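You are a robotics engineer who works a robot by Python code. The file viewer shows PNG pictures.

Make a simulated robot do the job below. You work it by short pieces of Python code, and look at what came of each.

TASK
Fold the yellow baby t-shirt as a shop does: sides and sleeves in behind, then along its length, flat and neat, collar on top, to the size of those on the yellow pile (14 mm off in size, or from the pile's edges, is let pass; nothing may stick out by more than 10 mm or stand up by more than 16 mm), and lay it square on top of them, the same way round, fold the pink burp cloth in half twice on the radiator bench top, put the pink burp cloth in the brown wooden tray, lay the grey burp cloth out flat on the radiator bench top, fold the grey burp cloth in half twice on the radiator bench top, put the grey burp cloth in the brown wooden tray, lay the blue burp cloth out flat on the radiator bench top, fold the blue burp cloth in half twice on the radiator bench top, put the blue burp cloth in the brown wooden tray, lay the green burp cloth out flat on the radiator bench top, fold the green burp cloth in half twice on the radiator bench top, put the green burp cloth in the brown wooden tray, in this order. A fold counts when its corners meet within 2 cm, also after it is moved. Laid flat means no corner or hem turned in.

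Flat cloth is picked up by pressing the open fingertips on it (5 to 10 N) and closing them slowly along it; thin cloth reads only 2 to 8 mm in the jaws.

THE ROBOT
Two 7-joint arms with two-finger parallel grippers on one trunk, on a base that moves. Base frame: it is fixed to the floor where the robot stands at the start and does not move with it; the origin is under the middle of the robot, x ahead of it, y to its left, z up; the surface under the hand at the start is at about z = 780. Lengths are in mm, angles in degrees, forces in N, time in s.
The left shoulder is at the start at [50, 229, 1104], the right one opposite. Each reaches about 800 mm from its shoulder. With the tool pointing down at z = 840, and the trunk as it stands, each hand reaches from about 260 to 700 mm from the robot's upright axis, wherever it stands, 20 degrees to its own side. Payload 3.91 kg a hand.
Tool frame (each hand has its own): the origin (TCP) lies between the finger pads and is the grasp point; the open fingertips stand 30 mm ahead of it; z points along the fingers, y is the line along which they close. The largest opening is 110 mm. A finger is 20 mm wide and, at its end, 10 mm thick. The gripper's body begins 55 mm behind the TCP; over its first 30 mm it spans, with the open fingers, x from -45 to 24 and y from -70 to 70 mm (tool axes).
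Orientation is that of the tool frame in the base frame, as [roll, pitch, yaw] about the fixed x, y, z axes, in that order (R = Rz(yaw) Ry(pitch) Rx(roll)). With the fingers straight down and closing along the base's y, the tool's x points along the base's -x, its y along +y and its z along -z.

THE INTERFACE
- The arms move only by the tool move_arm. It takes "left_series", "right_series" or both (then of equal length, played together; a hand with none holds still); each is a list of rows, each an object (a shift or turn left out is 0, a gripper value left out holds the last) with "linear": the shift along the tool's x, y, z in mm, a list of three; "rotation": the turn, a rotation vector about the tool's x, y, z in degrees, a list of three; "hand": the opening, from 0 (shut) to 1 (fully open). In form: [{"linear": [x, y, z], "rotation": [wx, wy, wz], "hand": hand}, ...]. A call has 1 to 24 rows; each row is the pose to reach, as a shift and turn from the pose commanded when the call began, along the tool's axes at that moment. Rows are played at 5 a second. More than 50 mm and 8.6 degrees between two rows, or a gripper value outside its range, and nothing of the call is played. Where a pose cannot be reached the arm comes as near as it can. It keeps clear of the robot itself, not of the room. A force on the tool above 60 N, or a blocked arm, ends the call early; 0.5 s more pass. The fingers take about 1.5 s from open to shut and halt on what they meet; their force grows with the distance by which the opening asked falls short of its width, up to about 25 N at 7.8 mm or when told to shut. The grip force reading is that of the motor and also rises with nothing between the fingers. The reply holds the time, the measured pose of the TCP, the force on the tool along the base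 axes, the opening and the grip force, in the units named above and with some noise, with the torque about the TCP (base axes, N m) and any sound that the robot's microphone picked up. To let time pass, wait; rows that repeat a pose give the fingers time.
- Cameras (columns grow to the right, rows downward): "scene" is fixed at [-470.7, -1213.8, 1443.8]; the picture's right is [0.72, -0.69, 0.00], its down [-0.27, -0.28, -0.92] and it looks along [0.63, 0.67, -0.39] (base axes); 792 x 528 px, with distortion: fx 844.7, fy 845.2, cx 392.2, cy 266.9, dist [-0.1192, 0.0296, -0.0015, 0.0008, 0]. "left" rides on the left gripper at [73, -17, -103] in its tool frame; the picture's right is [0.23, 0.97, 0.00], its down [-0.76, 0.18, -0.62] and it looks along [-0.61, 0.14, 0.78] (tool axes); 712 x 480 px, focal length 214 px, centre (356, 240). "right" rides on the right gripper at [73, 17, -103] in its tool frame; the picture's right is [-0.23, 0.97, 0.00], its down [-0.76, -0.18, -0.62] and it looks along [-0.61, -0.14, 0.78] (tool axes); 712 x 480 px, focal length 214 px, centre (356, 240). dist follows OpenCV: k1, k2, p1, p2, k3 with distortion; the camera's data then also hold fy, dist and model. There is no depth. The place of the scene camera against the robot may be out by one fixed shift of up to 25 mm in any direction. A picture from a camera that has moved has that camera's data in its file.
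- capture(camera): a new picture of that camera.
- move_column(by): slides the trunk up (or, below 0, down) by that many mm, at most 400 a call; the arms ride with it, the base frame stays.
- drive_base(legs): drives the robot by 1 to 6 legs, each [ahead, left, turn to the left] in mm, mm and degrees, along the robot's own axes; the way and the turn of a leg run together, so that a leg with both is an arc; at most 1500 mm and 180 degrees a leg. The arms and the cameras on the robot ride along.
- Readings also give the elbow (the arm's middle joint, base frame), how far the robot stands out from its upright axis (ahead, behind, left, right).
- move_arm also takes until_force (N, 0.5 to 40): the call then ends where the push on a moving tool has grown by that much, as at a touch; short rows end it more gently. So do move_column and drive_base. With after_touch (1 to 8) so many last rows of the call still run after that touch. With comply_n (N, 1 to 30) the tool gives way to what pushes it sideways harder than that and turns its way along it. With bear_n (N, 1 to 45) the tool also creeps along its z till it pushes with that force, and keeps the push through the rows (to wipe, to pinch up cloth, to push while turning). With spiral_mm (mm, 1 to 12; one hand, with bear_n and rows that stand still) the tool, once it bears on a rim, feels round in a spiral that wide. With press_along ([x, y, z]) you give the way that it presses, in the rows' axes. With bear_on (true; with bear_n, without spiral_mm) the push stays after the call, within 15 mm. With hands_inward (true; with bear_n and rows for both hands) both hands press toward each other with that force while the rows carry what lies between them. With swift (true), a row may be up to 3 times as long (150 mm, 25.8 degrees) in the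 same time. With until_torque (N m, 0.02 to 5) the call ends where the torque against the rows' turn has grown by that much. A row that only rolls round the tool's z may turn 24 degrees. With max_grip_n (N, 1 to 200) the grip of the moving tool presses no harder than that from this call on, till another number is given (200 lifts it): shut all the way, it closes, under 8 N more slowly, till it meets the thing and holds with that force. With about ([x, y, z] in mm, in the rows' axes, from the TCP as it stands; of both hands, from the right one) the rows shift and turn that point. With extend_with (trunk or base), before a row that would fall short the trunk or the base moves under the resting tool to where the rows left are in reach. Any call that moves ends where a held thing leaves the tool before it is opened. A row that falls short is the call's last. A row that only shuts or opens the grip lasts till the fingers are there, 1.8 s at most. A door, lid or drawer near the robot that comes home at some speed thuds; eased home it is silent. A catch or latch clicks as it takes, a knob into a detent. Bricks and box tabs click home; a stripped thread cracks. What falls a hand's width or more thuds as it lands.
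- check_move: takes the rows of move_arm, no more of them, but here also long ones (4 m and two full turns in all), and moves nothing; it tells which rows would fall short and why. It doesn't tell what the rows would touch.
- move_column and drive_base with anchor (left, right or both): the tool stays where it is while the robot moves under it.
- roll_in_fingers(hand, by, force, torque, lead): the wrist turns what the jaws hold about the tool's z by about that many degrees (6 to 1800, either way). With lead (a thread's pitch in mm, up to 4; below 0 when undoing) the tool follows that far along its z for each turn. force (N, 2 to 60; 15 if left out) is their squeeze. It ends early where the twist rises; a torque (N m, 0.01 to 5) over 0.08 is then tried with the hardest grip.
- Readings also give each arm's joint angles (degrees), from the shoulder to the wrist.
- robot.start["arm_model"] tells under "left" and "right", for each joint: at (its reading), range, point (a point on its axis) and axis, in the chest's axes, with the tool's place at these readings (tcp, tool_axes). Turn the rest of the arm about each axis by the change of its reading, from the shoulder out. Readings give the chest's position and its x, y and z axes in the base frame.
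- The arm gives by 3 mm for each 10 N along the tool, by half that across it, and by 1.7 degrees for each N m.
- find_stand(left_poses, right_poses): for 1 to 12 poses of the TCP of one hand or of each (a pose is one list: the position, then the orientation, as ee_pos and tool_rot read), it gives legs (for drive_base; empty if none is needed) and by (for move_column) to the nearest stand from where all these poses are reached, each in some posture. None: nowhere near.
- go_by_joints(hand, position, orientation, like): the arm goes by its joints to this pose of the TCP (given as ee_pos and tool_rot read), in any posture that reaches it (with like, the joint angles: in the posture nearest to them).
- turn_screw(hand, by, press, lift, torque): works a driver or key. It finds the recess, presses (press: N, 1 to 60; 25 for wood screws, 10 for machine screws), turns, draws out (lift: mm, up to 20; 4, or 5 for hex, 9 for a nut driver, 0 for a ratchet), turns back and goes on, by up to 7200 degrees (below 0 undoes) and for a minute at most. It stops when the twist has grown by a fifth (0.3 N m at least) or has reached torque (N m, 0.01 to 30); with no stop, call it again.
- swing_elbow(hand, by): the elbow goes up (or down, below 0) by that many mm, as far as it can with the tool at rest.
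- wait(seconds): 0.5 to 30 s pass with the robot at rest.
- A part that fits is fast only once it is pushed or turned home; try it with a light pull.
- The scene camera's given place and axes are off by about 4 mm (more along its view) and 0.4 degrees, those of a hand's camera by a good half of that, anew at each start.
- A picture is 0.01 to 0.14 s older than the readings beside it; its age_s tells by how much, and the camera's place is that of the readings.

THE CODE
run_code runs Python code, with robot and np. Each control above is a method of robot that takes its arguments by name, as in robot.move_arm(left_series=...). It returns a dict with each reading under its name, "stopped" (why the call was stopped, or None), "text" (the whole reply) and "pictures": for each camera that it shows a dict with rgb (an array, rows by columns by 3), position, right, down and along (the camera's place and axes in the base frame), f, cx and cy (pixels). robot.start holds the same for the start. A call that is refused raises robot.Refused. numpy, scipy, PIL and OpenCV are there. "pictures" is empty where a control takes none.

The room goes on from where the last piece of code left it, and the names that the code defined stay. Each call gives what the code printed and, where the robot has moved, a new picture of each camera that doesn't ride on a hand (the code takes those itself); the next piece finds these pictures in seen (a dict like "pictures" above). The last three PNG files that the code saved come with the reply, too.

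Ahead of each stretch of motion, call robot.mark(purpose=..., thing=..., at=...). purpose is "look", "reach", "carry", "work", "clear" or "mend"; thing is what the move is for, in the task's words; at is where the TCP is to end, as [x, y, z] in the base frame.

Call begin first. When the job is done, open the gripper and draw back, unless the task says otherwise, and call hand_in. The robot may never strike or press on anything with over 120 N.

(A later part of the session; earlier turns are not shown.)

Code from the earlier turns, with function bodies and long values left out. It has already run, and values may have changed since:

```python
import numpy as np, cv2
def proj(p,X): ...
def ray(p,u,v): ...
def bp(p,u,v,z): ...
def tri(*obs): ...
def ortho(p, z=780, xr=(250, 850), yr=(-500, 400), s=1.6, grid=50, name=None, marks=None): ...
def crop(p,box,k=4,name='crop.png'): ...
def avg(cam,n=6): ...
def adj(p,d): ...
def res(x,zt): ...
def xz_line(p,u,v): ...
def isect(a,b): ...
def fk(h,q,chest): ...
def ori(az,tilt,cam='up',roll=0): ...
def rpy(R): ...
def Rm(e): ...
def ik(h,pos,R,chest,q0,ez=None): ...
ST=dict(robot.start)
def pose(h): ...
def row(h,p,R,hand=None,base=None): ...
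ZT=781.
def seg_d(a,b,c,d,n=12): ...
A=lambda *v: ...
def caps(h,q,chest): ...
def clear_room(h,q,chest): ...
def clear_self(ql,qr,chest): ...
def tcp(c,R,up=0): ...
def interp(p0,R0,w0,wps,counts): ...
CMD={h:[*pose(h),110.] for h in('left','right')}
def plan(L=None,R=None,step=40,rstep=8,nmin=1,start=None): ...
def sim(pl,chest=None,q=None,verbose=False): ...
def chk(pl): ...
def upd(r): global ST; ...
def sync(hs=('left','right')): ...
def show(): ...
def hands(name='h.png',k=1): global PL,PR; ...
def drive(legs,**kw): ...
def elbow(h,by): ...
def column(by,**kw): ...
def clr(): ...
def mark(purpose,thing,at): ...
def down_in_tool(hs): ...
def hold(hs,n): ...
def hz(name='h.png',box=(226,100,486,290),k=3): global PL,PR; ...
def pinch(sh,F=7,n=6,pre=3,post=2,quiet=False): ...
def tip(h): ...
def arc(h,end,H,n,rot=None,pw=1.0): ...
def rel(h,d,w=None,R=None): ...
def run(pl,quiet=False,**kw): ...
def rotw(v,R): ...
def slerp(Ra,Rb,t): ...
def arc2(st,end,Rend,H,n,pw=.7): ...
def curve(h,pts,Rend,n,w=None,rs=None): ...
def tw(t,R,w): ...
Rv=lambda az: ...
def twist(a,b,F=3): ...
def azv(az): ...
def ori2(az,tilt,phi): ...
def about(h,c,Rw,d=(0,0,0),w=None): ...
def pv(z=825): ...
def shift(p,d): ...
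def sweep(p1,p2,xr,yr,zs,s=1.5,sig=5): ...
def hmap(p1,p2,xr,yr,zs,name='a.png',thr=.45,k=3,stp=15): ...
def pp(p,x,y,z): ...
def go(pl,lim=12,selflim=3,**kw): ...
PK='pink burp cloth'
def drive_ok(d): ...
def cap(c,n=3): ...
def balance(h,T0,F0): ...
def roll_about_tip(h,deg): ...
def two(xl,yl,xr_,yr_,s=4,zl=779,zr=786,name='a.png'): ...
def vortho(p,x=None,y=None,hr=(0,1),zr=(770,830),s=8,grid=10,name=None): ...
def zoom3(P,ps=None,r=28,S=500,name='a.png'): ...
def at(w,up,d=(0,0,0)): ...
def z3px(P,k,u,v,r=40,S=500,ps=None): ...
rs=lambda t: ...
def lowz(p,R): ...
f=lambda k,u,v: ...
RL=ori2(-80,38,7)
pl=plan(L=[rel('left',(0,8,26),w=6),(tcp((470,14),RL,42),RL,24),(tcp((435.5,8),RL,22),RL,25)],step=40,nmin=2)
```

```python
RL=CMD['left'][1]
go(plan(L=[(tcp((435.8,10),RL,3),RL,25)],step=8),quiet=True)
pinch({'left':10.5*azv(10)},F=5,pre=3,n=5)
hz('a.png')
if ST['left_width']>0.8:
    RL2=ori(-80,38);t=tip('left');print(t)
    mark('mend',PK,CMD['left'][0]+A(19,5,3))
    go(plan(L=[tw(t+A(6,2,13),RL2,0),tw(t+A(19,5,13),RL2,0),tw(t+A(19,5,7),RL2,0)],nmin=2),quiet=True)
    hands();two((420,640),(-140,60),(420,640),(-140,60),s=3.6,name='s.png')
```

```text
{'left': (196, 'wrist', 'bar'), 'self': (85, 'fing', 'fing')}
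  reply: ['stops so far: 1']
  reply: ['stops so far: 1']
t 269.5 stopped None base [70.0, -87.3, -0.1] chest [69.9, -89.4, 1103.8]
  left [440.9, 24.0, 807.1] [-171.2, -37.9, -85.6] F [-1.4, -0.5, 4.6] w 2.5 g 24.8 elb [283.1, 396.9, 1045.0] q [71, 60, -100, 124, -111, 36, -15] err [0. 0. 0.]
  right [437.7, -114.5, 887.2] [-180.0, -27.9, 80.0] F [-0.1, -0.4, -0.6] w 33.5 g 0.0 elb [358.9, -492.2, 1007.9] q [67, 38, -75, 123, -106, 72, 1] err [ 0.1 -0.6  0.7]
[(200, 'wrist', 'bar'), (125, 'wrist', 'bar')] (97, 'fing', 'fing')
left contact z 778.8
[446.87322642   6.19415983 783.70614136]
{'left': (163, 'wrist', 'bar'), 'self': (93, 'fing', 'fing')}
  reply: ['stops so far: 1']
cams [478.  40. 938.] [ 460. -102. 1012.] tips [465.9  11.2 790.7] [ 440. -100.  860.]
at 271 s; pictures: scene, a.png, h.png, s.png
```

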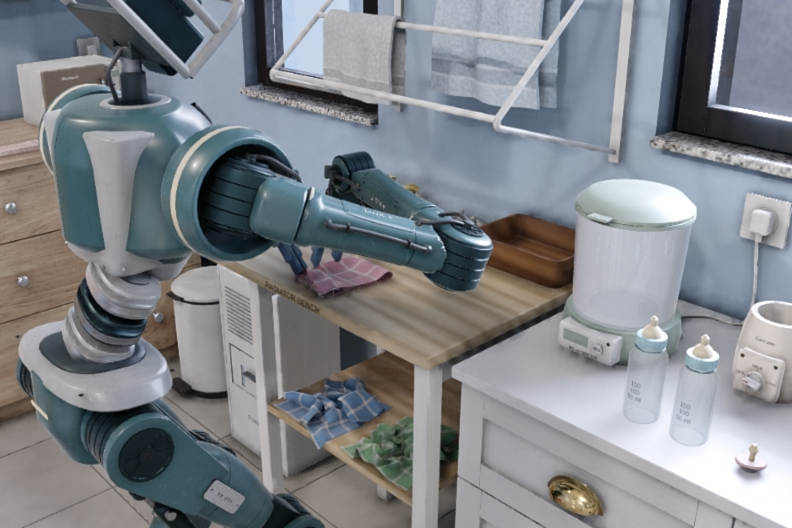

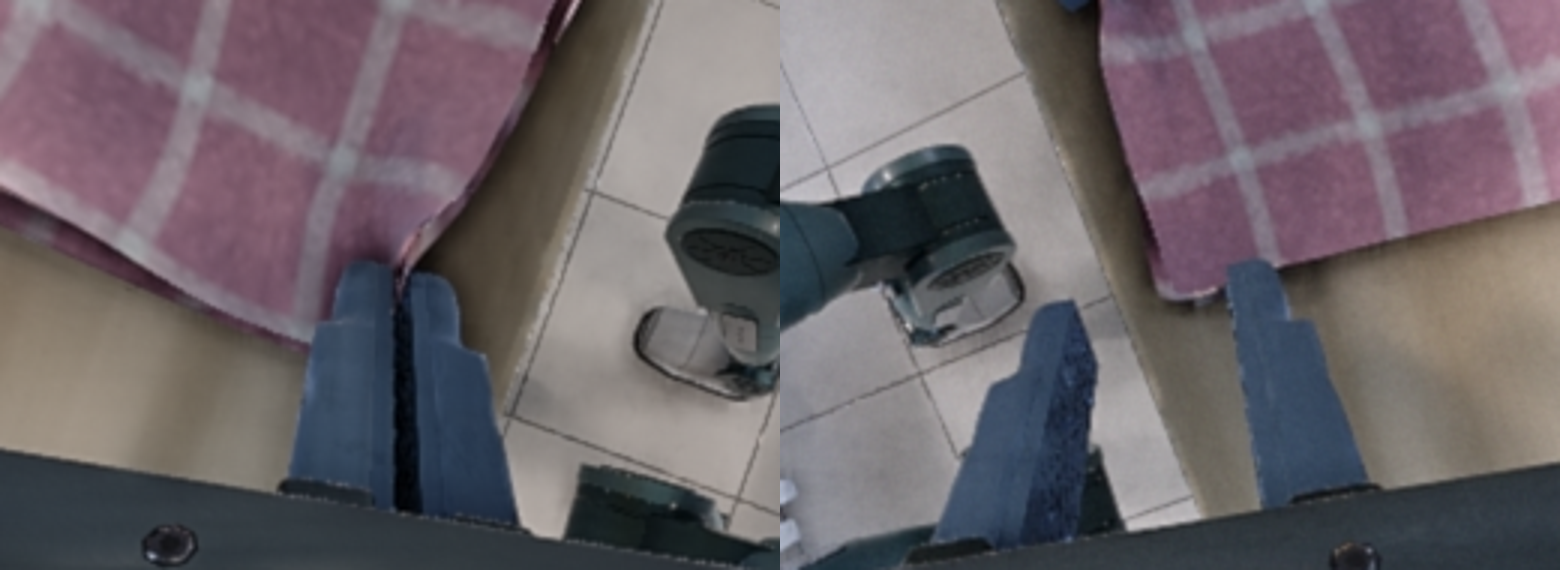

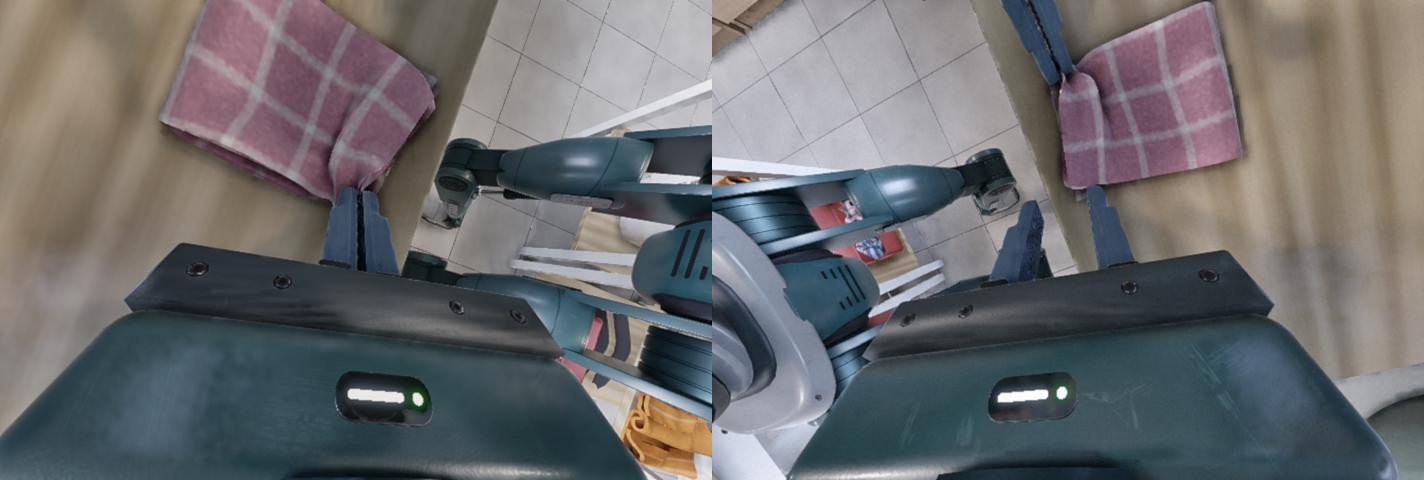

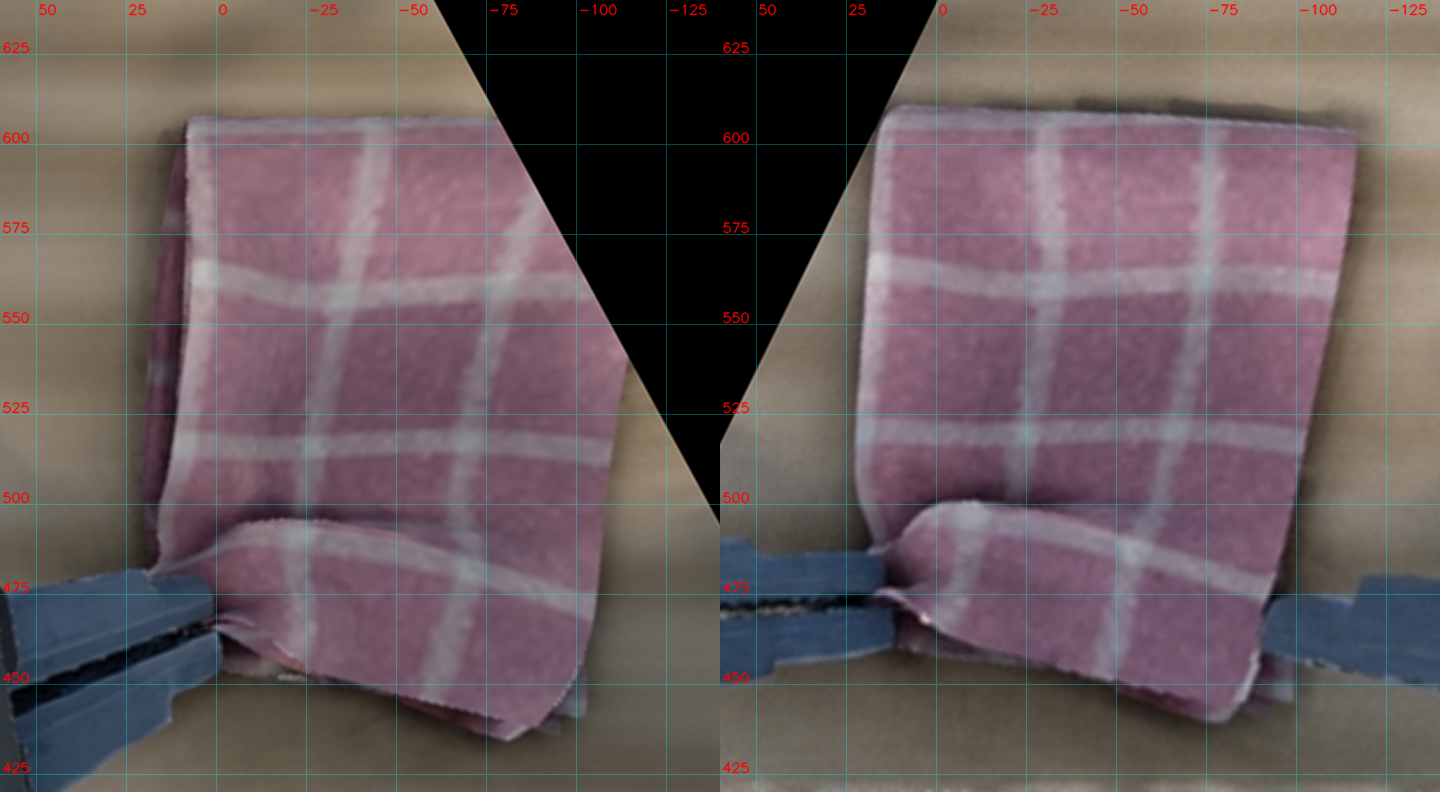

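```python
RL=CMD['left'][1];RR=ori(78,38)
mark('mend',PK,tcp((590,-6),RR,5))
t=tip('left')
pl=plan(L=[tw(t+A(1,-4,0),RL,0),tw(t+A(2,-7,-1.5),RL,0)],R=[(tcp((505,-50),RR,52),RR,8),(tcp((528,-10),RR,22),RR,0)],nmin=3)
go(pl,quiet=True)
run(hold(['left'],4),bear_n=4,press_along=down_in_tool(['left']),bear_on=True,quiet=True)
run(plan(R=[(tcp((528,-10),RR,10),RR,0)],step=6),quiet=True)
p0=CMD['right'][0].copy()
run({'right':[(p0,RR,0)]*3+[(p0+A(6*i,-.5*i,0),RR,0) for i in range(1,11)]},bear_n=2,press_along=down_in_tool(['right']))
hands();two((420,640),(-140,60),(420,640),(-140,60),s=3.6,name='s.png')
```

```text
{'left': (167, 'wrist', 'bar'), 'right': (108, 'wrist', 'bar'), 'self': (23, 'fing', 'fing')}
  reply: ['stops so far: 1']
  reply: ['stops so far: 1']
  reply: ['stops so far: 1']
  reply: ['stops so far: 1']
t 277.5 stopped None base [70.0, -87.3, -0.1] chest [69.5, -89.5, 1104.0]
  left [465.2, 22.4, 808.6] [-179.7, -37.8, -80.2] F [1.1, -0.6, 3.2] w 2.5 g 25.1 elb [300.1, 386.2, 1045.1] q [73, 56, -98, 116, -93, 39, -26] err [0.4 0.1 0.1]
  right [584.9, -27.1, 815.1] [-179.5, -38.1, 78.0] F [-3.8, -0.1, 3.1] w 0.0 g 19.5 elb [390.0, -387.9, 966.0] q [62, 17, -74, 79, -102, 56, -24] err [0. 0. 0.]
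[(171, 'wrist', 'bar'), (117, 'wrist', 'bar')] (68, 'cam', 'body')
cams [480.  33. 935.] [604. -37. 941.] tips [468.    4.2 784.8] [588.5  -8.9 791.5]
at 278 s; pictures: scene, h.png, s.png
```

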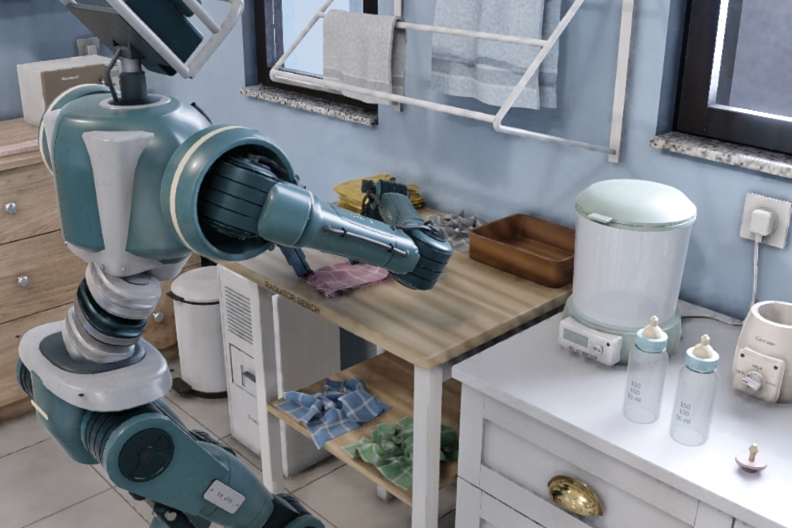

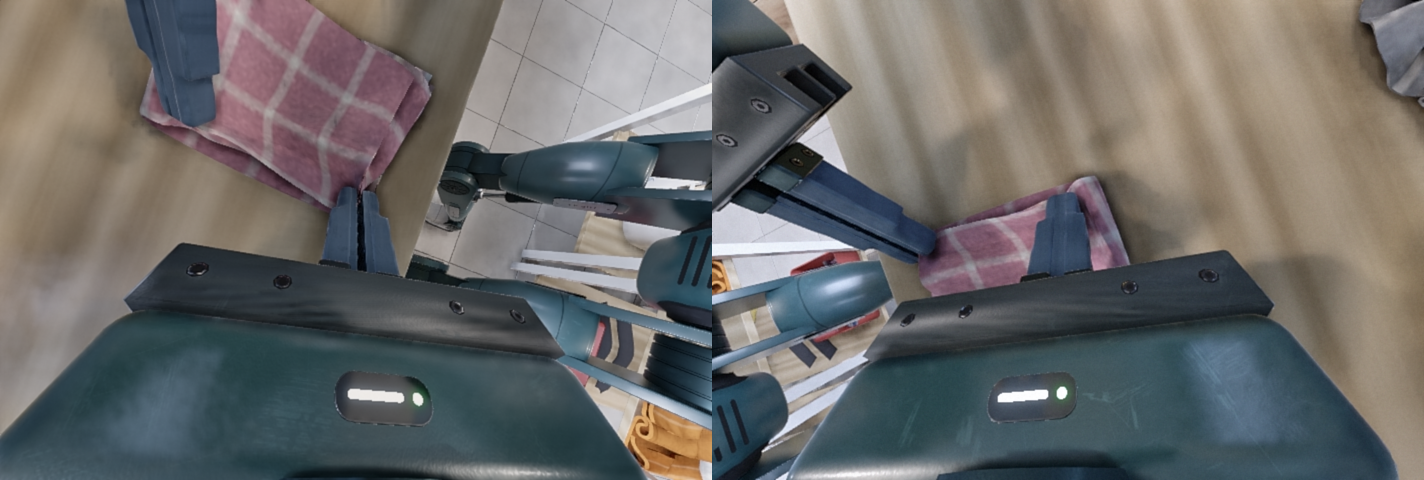

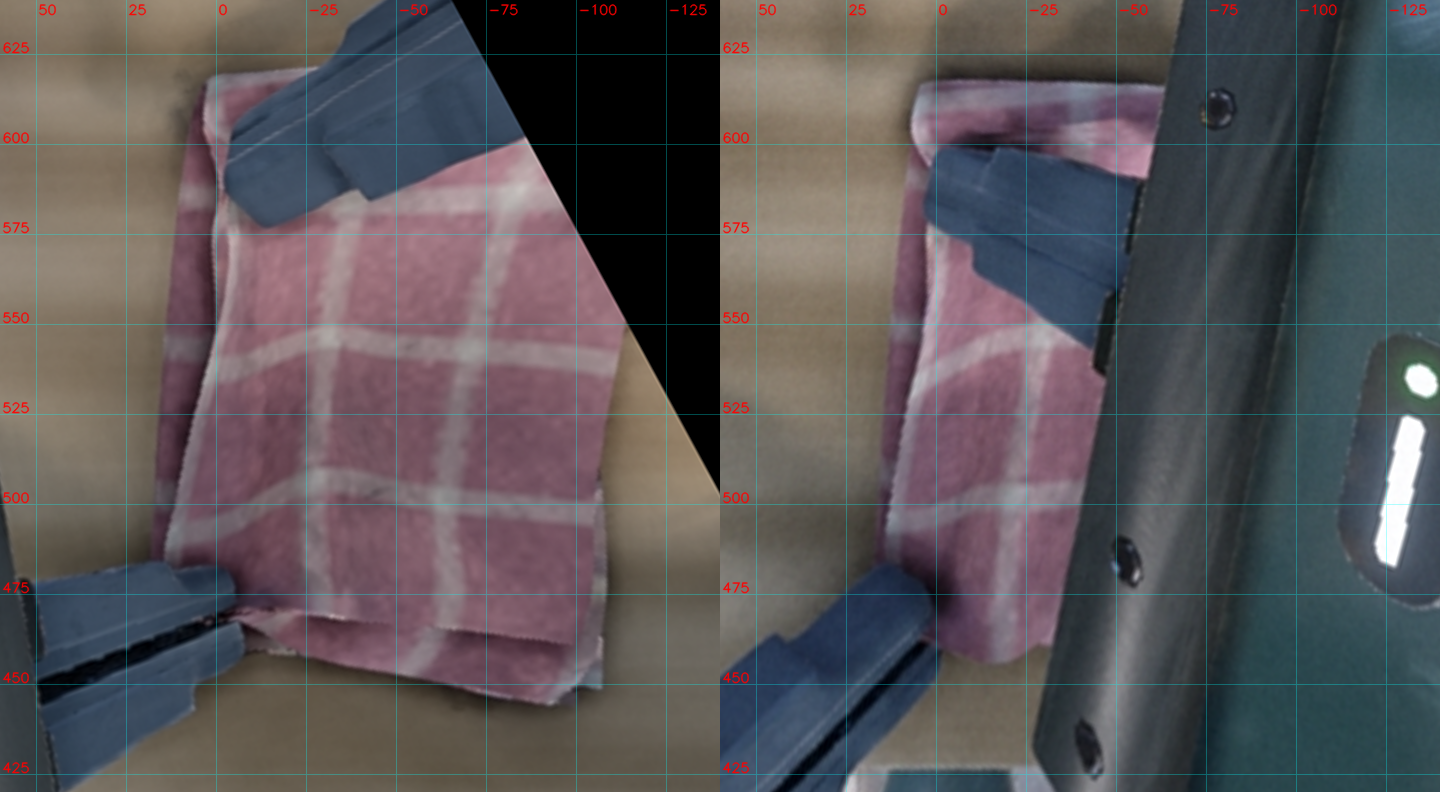

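```python
mark('clear',PK,[520,-100,880])
run(plan(R=[rel('right',(-10,0,.6),w=0)],step=4),quiet=True)
RL2=ori(-60,38);RR2=ori(85,28)
pl=plan(L=[rel('left',(-9,0,1),w=20),rel('left',(-22,5,8),w=22),tw((460,70,870),RL2,30)],
        R=[rel('right',(0,0,20),w=10),rel('right',(-25,-30,45),w=20),tw((520,-105,860),RR2,34)],nmin=3)
go(pl);hands();two((420,640),(-140,60),(420,640),(-140,60),s=3.6);PS=cap('scene',6);crop(PS,(280,220,410,320),9,'s.png')
```

```text
reply: ['stops so far: 1']
{'left': (137, 'cam', 'bar'), 'right': (54, 'wrist', 'bar'), 'self': (59, 'cam', 'body')}
  reply: ['stops so far: 1']
t 280.8 stopped None base [70.0, -87.3, -0.1] chest [70.5, -89.4, 1103.8]
  left [450.4, 86.3, 892.3] [179.8, -37.8, -59.6] F [-0.4, -0.3, 0.3] w 30.2 g 0.0 elb [222.8, 432.0, 1083.1] q [79, 74, -92, 132, -100, 45, -1] err [-0.4  0.3 -1.3]
  right [518.9, -119.0, 885.7] [179.6, -27.8, 85.0] F [0.4, -0.2, -0.3] w 34.5 g 0.0 elb [373.9, -473.0, 1013.0] q [69, 33, -73, 104, -98, 72, -19] err [ 0.1  0.  -0.8]
[(137, 'cam', 'bar'), (55, 'wrist', 'bar')] (153, 'fing', 'fing')
cams [ 462.  102. 1018.] [ 540. -105. 1011.] tips [460.  70. 870.] [ 520. -105.  860.]
at 281 s; pictures: scene, h.png, a.png, s.png
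```

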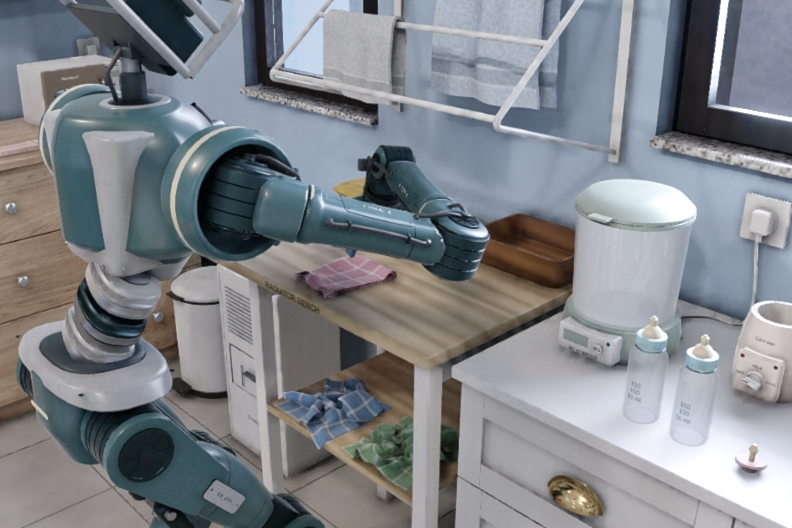

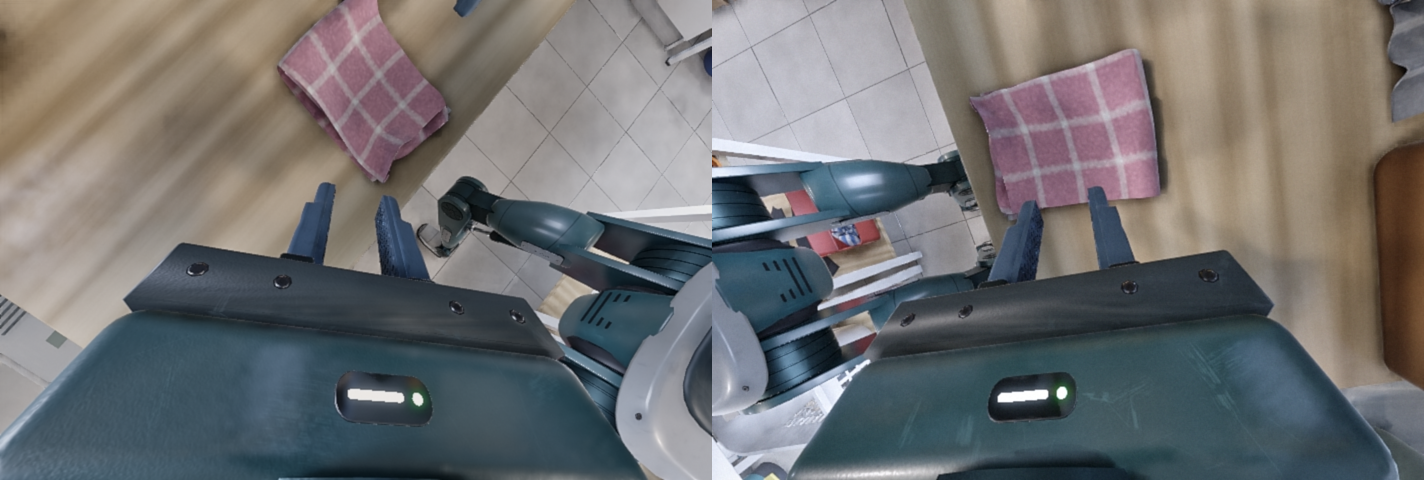

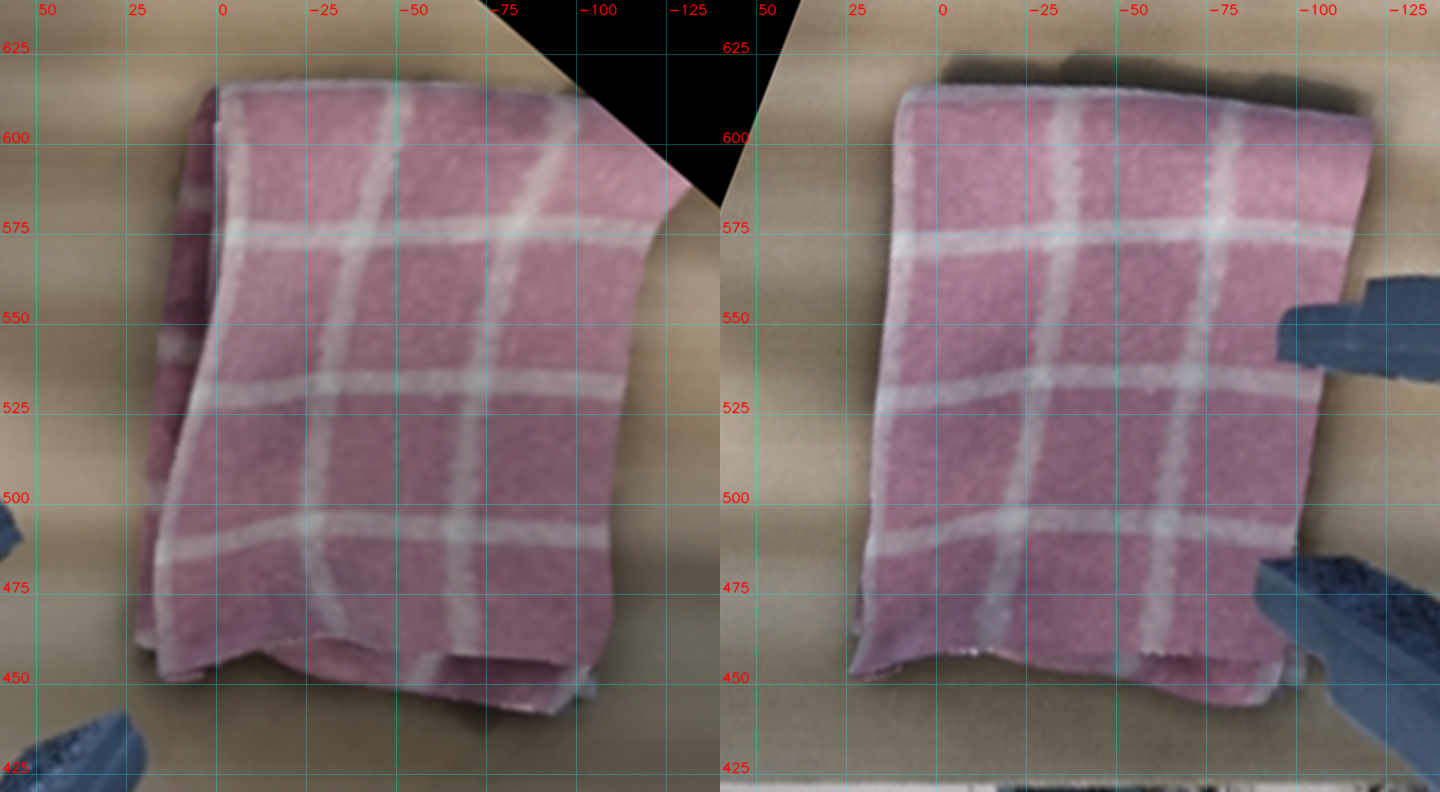

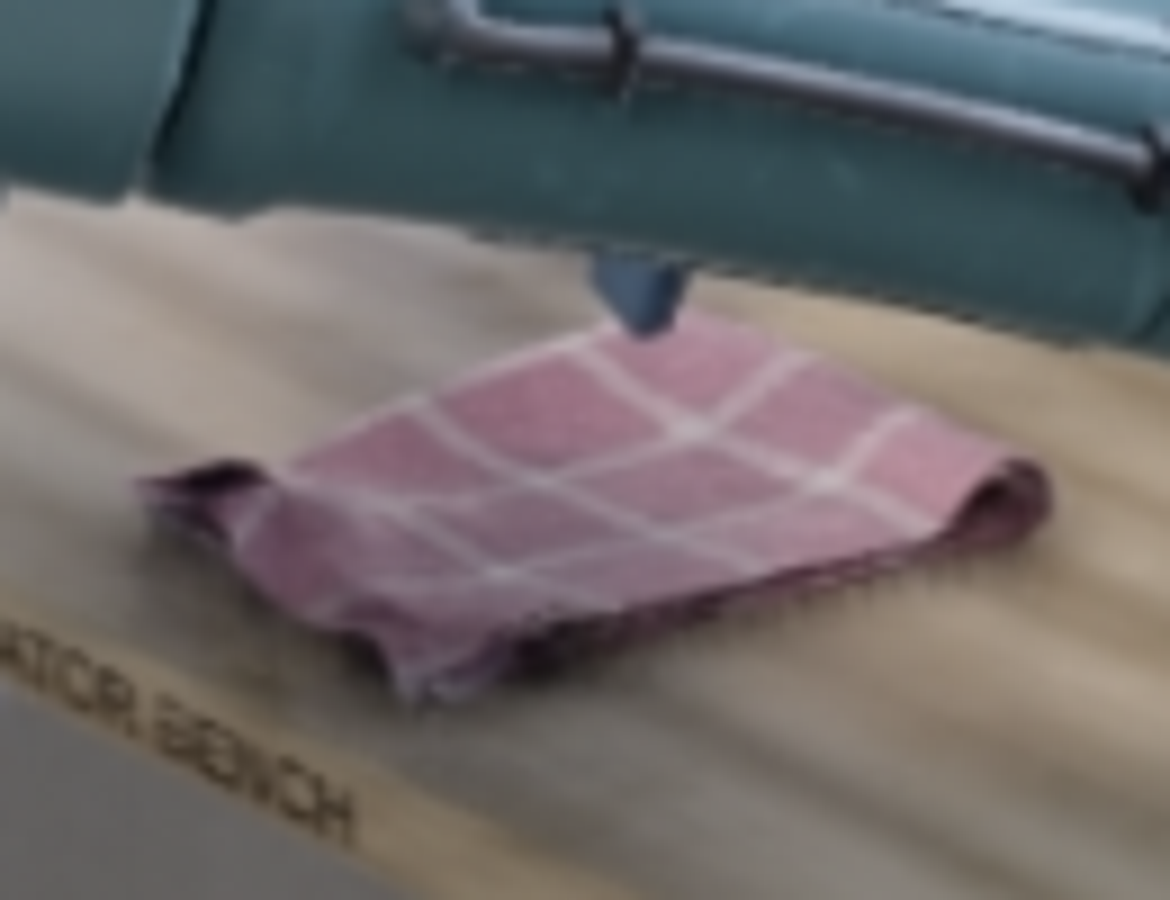

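```python
RR=ori2(90,47,-3.5)
mark('reach',PK,tcp((461,-68),RR,4))
pl=plan(R=[(tcp((461,-68),RR,34),RR,40)],step=25)
print(lowz(tcp((461,-68),RR,0),RR))
go(pl);hands();two((420,540),(-130,40),(420,540),(-130,40),s=4.4);PS=cap('scene',6);zoom3((452,-85,786),r=35,name='s.png')
```

```text
807.57872291938
{'right': (79, 'wrist', 'bar'), 'self': (110, 'fing', 'fing')}
  reply: ['stops so far: 1']
t 282.6 stopped None base [70.0, -87.3, -0.1] chest [70.4, -89.3, 1103.8]
  left [450.6, 85.9, 891.6] [179.8, -37.7, -59.8] F [-0.4, -0.1, 0.2] w 30.2 g 0.1 elb [222.8, 432.0, 1083.1] q [79, 74, -92, 132, -100, 45, -1] err [-0.2 -0.1 -2. ]
  right [459.9, -84.2, 839.4] [174.3, -46.6, 93.7] F [-0.4, -0.4, -0.6] w 40.5 g 0.1 elb [327.0, -497.0, 955.0] q [53, 38, -72, 113, -103, 50, -28] err [ 0.5  0.3 -1.9]
[(138, 'cam', 'bar'), (158, 'wrist', 'bar')] (109, 'fing', 'fing')
cams [ 462.  101. 1018.] [ 471. -109.  964.] tips [460.  70. 870.] [460.6 -62.5 820.8]
at 283 s; pictures: scene, h.png, a.png, s.png
```

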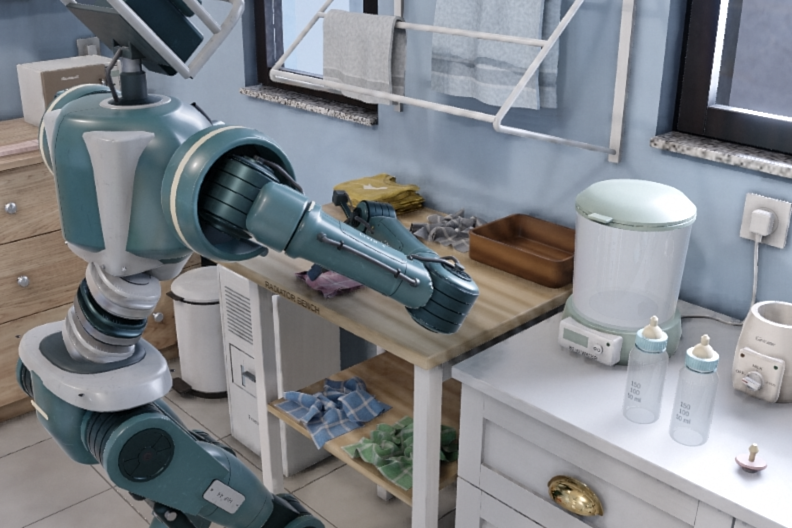

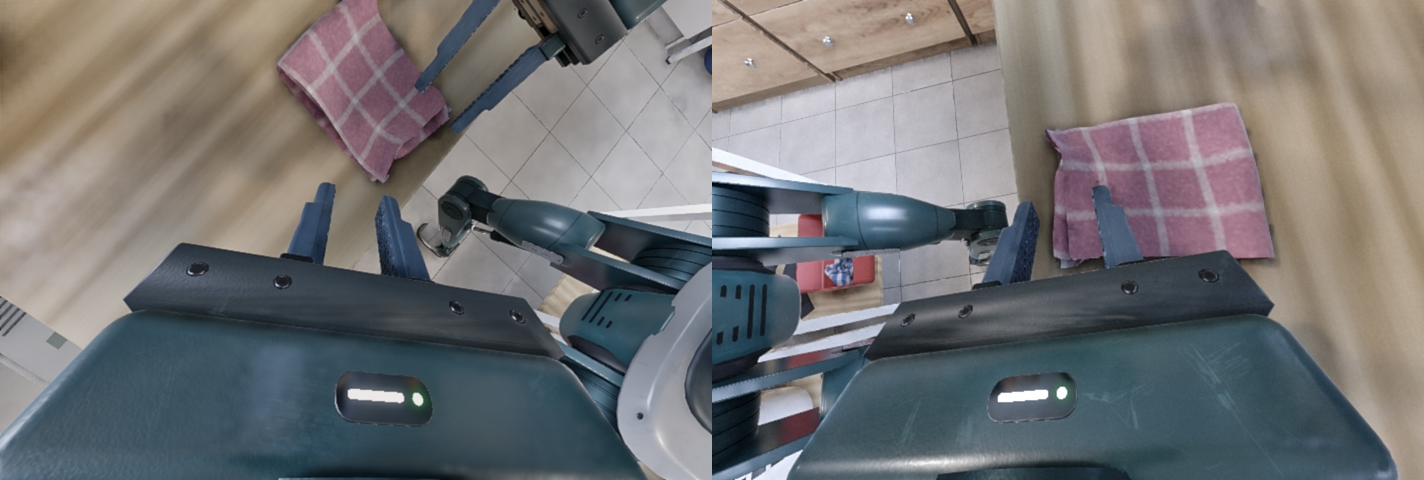

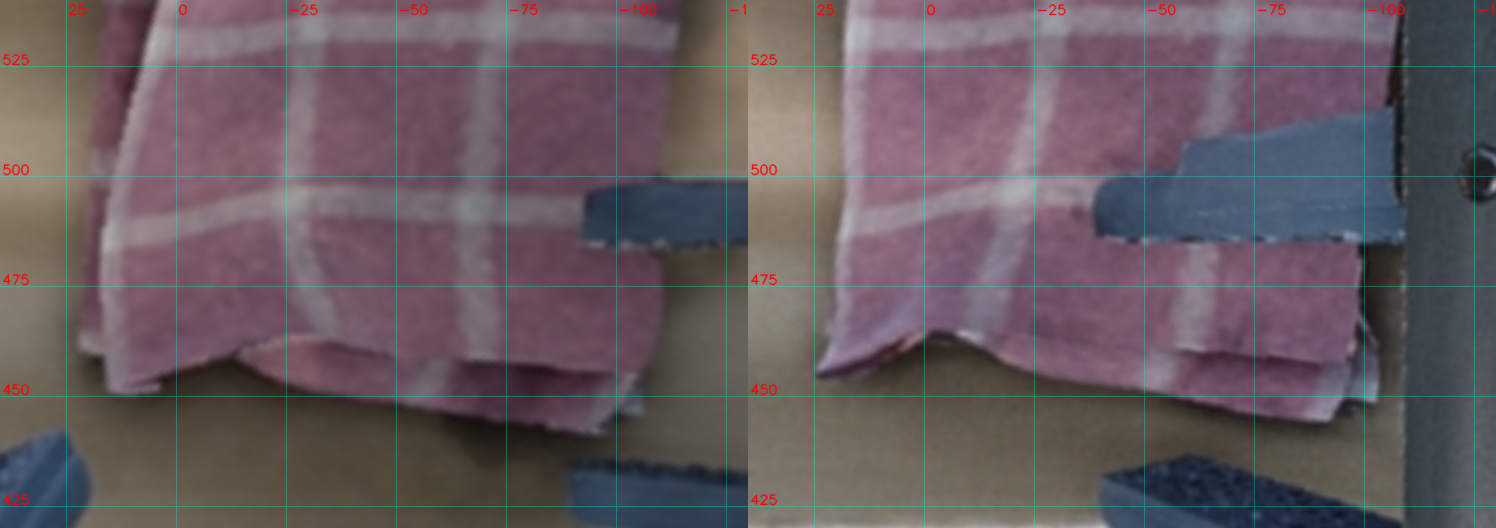

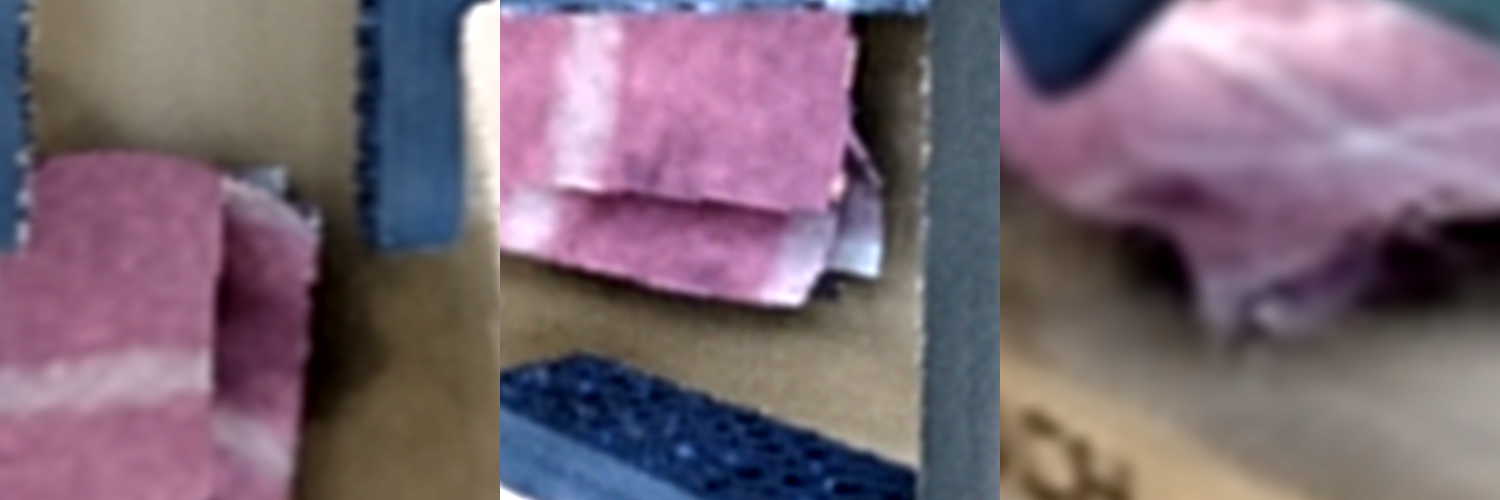

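```python
T0=np.array(ST['right_wrist_torque']);F0=np.array(ST['right_ft_force'])
go(plan(R=[(tcp((462,-68),RR,9),RR,39)],step=8),quiet=True)
run(hold(['right'],5),bear_n=8,press_along=down_in_tool(['right']),bear_on=True)
balance('right',T0,F0);print('contact z',pose('right')[0][2]-tcp((0,0),RR)[2]+ZT);hz()
```

```text
{'right': (161, 'wrist', 'bar'), 'self': (111, 'fing', 'fing')}
  reply: ['stops so far: 1']
  reply: ['stops so far: 1']
t 284.9 stopped None base [70.0, -87.3, -0.1] chest [69.6, -89.5, 1103.9]
  left [450.2, 85.8, 891.7] [179.9, -37.7, -59.8] F [-0.2, -0.2, 0.1] w 30.2 g 0.0 elb [222.8, 432.0, 1083.1] q [79, 74, -92, 132, -100, 45, -1] err [-0.6 -0.2 -1.9]
  right [460.7, -84.5, 810.4] [173.9, -47.1, 94.1] F [-2.1, -2.6, 9.0] w 40.5 g 0.1 elb [320.0, -494.0, 943.0] q [50, 38, -74, 110, -104, 47, -31] err [0. 0. 0.]
[(138, 'cam', 'bar'), (183, 'wrist', 'bar')] (122, 'fing', 'fing')
right F [-1.7 -2.2  9.6] load offset along tool y 5.2 tool y [ 1.   -0.01  0.07]
contact z 784.1382944943233
at 285 s; pictures: scene, h.png
```

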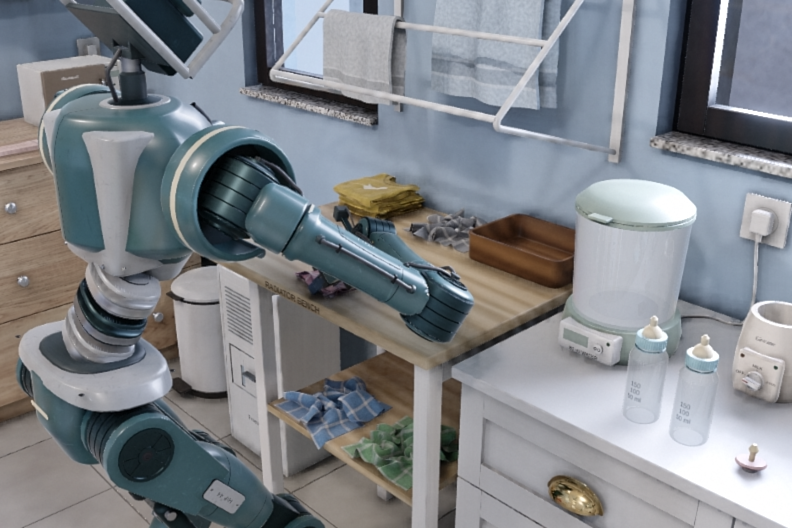

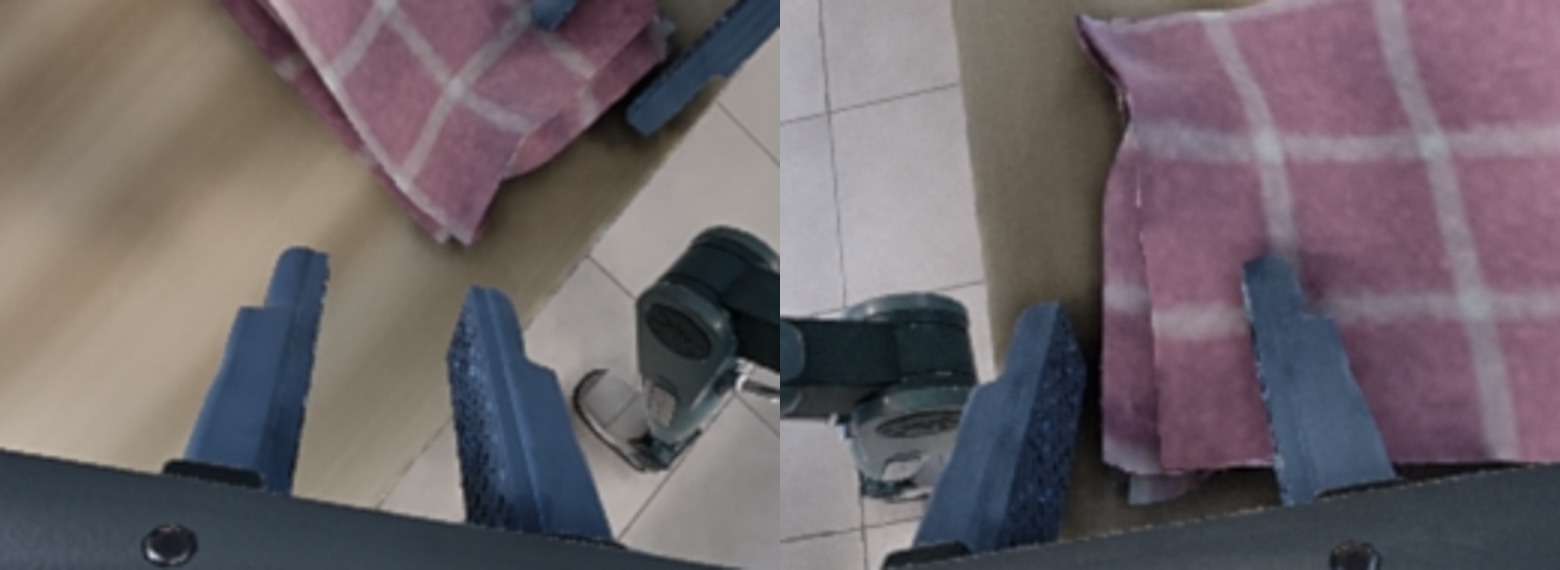

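```python
def scoop(spec,F=8,n=8,pre=1,quiet=False):
    """spec: {hand:(az,tilt,phi0,phi1,inward unit vector,share)}; the fingertip midpoint moves inward by share*w"""
    pl={}
    for h,(az,ti,p0,p1,d,share) in spec.items():
        t=tip(h);w=CMD[h][2];R0=CMD[h][1];rows=[(CMD[h][0].copy(),R0,w)]*pre
        for i in range(1,n+1):
            f=i/n;R=rotw(azv(az)*(p1-p0)*f,R0);rows.append((t+np.asarray(d,float)*share*(w-3)*f-30*R[:,2],R,w+(3-w)*f))
        rows+=[(rows[-1][0],rows[-1][1],0)]*2;pl[h]=rows
    r=run(pl,bear_n=F,press_along=down_in_tool(list(spec)),quiet=quiet);return r
mark('reach',PK,CMD['right'][0]+A(18,0,0))
scoop({'right':(90,47,-3.5,-8,(1,0,0),.5)})
hz('a.png')
mark('carry',PK,CMD['right'][0]+A(8,0,30))
go(plan(R=[rel('right',(8,0,32),w=0)],nmin=3));hands();PS=cap('scene',6);crop(PS,(280,220,410,320),9,'s.png')
```

```text
reply: ['stops so far: 1']
t 287.8 stopped None base [70.0, -87.2, -0.1] chest [69.7, -89.4, 1103.8]
  left [450.3, 86.0, 891.9] [179.9, -37.7, -59.8] F [-0.2, -0.2, 0.0] w 30.2 g 0.0 elb [222.8, 432.0, 1083.1] q [79, 74, -92, 132, -100, 45, -1] err [-0.5  0.  -1.7]
  right [477.0, -83.5, 811.8] [167.6, -46.6, 99.0] F [-1.9, -0.3, 6.9] w 4.2 g 24.9 elb [321.8, -491.0, 944.0] q [50, 37, -73, 109, -106, 46, -34] err [0. 0. 0.]
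[(138, 'cam', 'bar'), (179, 'wrist', 'bar')] (121, 'fing', 'fing')
{'right': (147, 'wrist', 'bar'), 'self': (110, 'fing', 'fing')}
  reply: ['stops so far: 1']
t 289.0 stopped None base [70.0, -87.3, -0.1] chest [70.1, -89.5, 1103.7]
  left [450.7, 86.0, 891.8] [179.9, -37.7, -59.8] F [-0.2, -0.1, 0.1] w 30.2 g 0.1 elb [222.8, 432.0, 1083.1] q [79, 74, -92, 132, -100, 45, -1] err [-0.1  0.  -1.8]
  right [485.1, -84.5, 840.0] [168.1, -46.1, 98.5] F [-0.4, -0.5, -0.6] w 4.0 g 25.3 elb [332.0, -490.9, 955.9] q [54, 37, -72, 110, -103, 49, -32] err [0. 0. 0.]
[(138, 'cam', 'bar'), (150, 'wrist', 'bar')] (112, 'fing', 'fing')
at 289 s; pictures: scene, a.png, h.png, s.png
```

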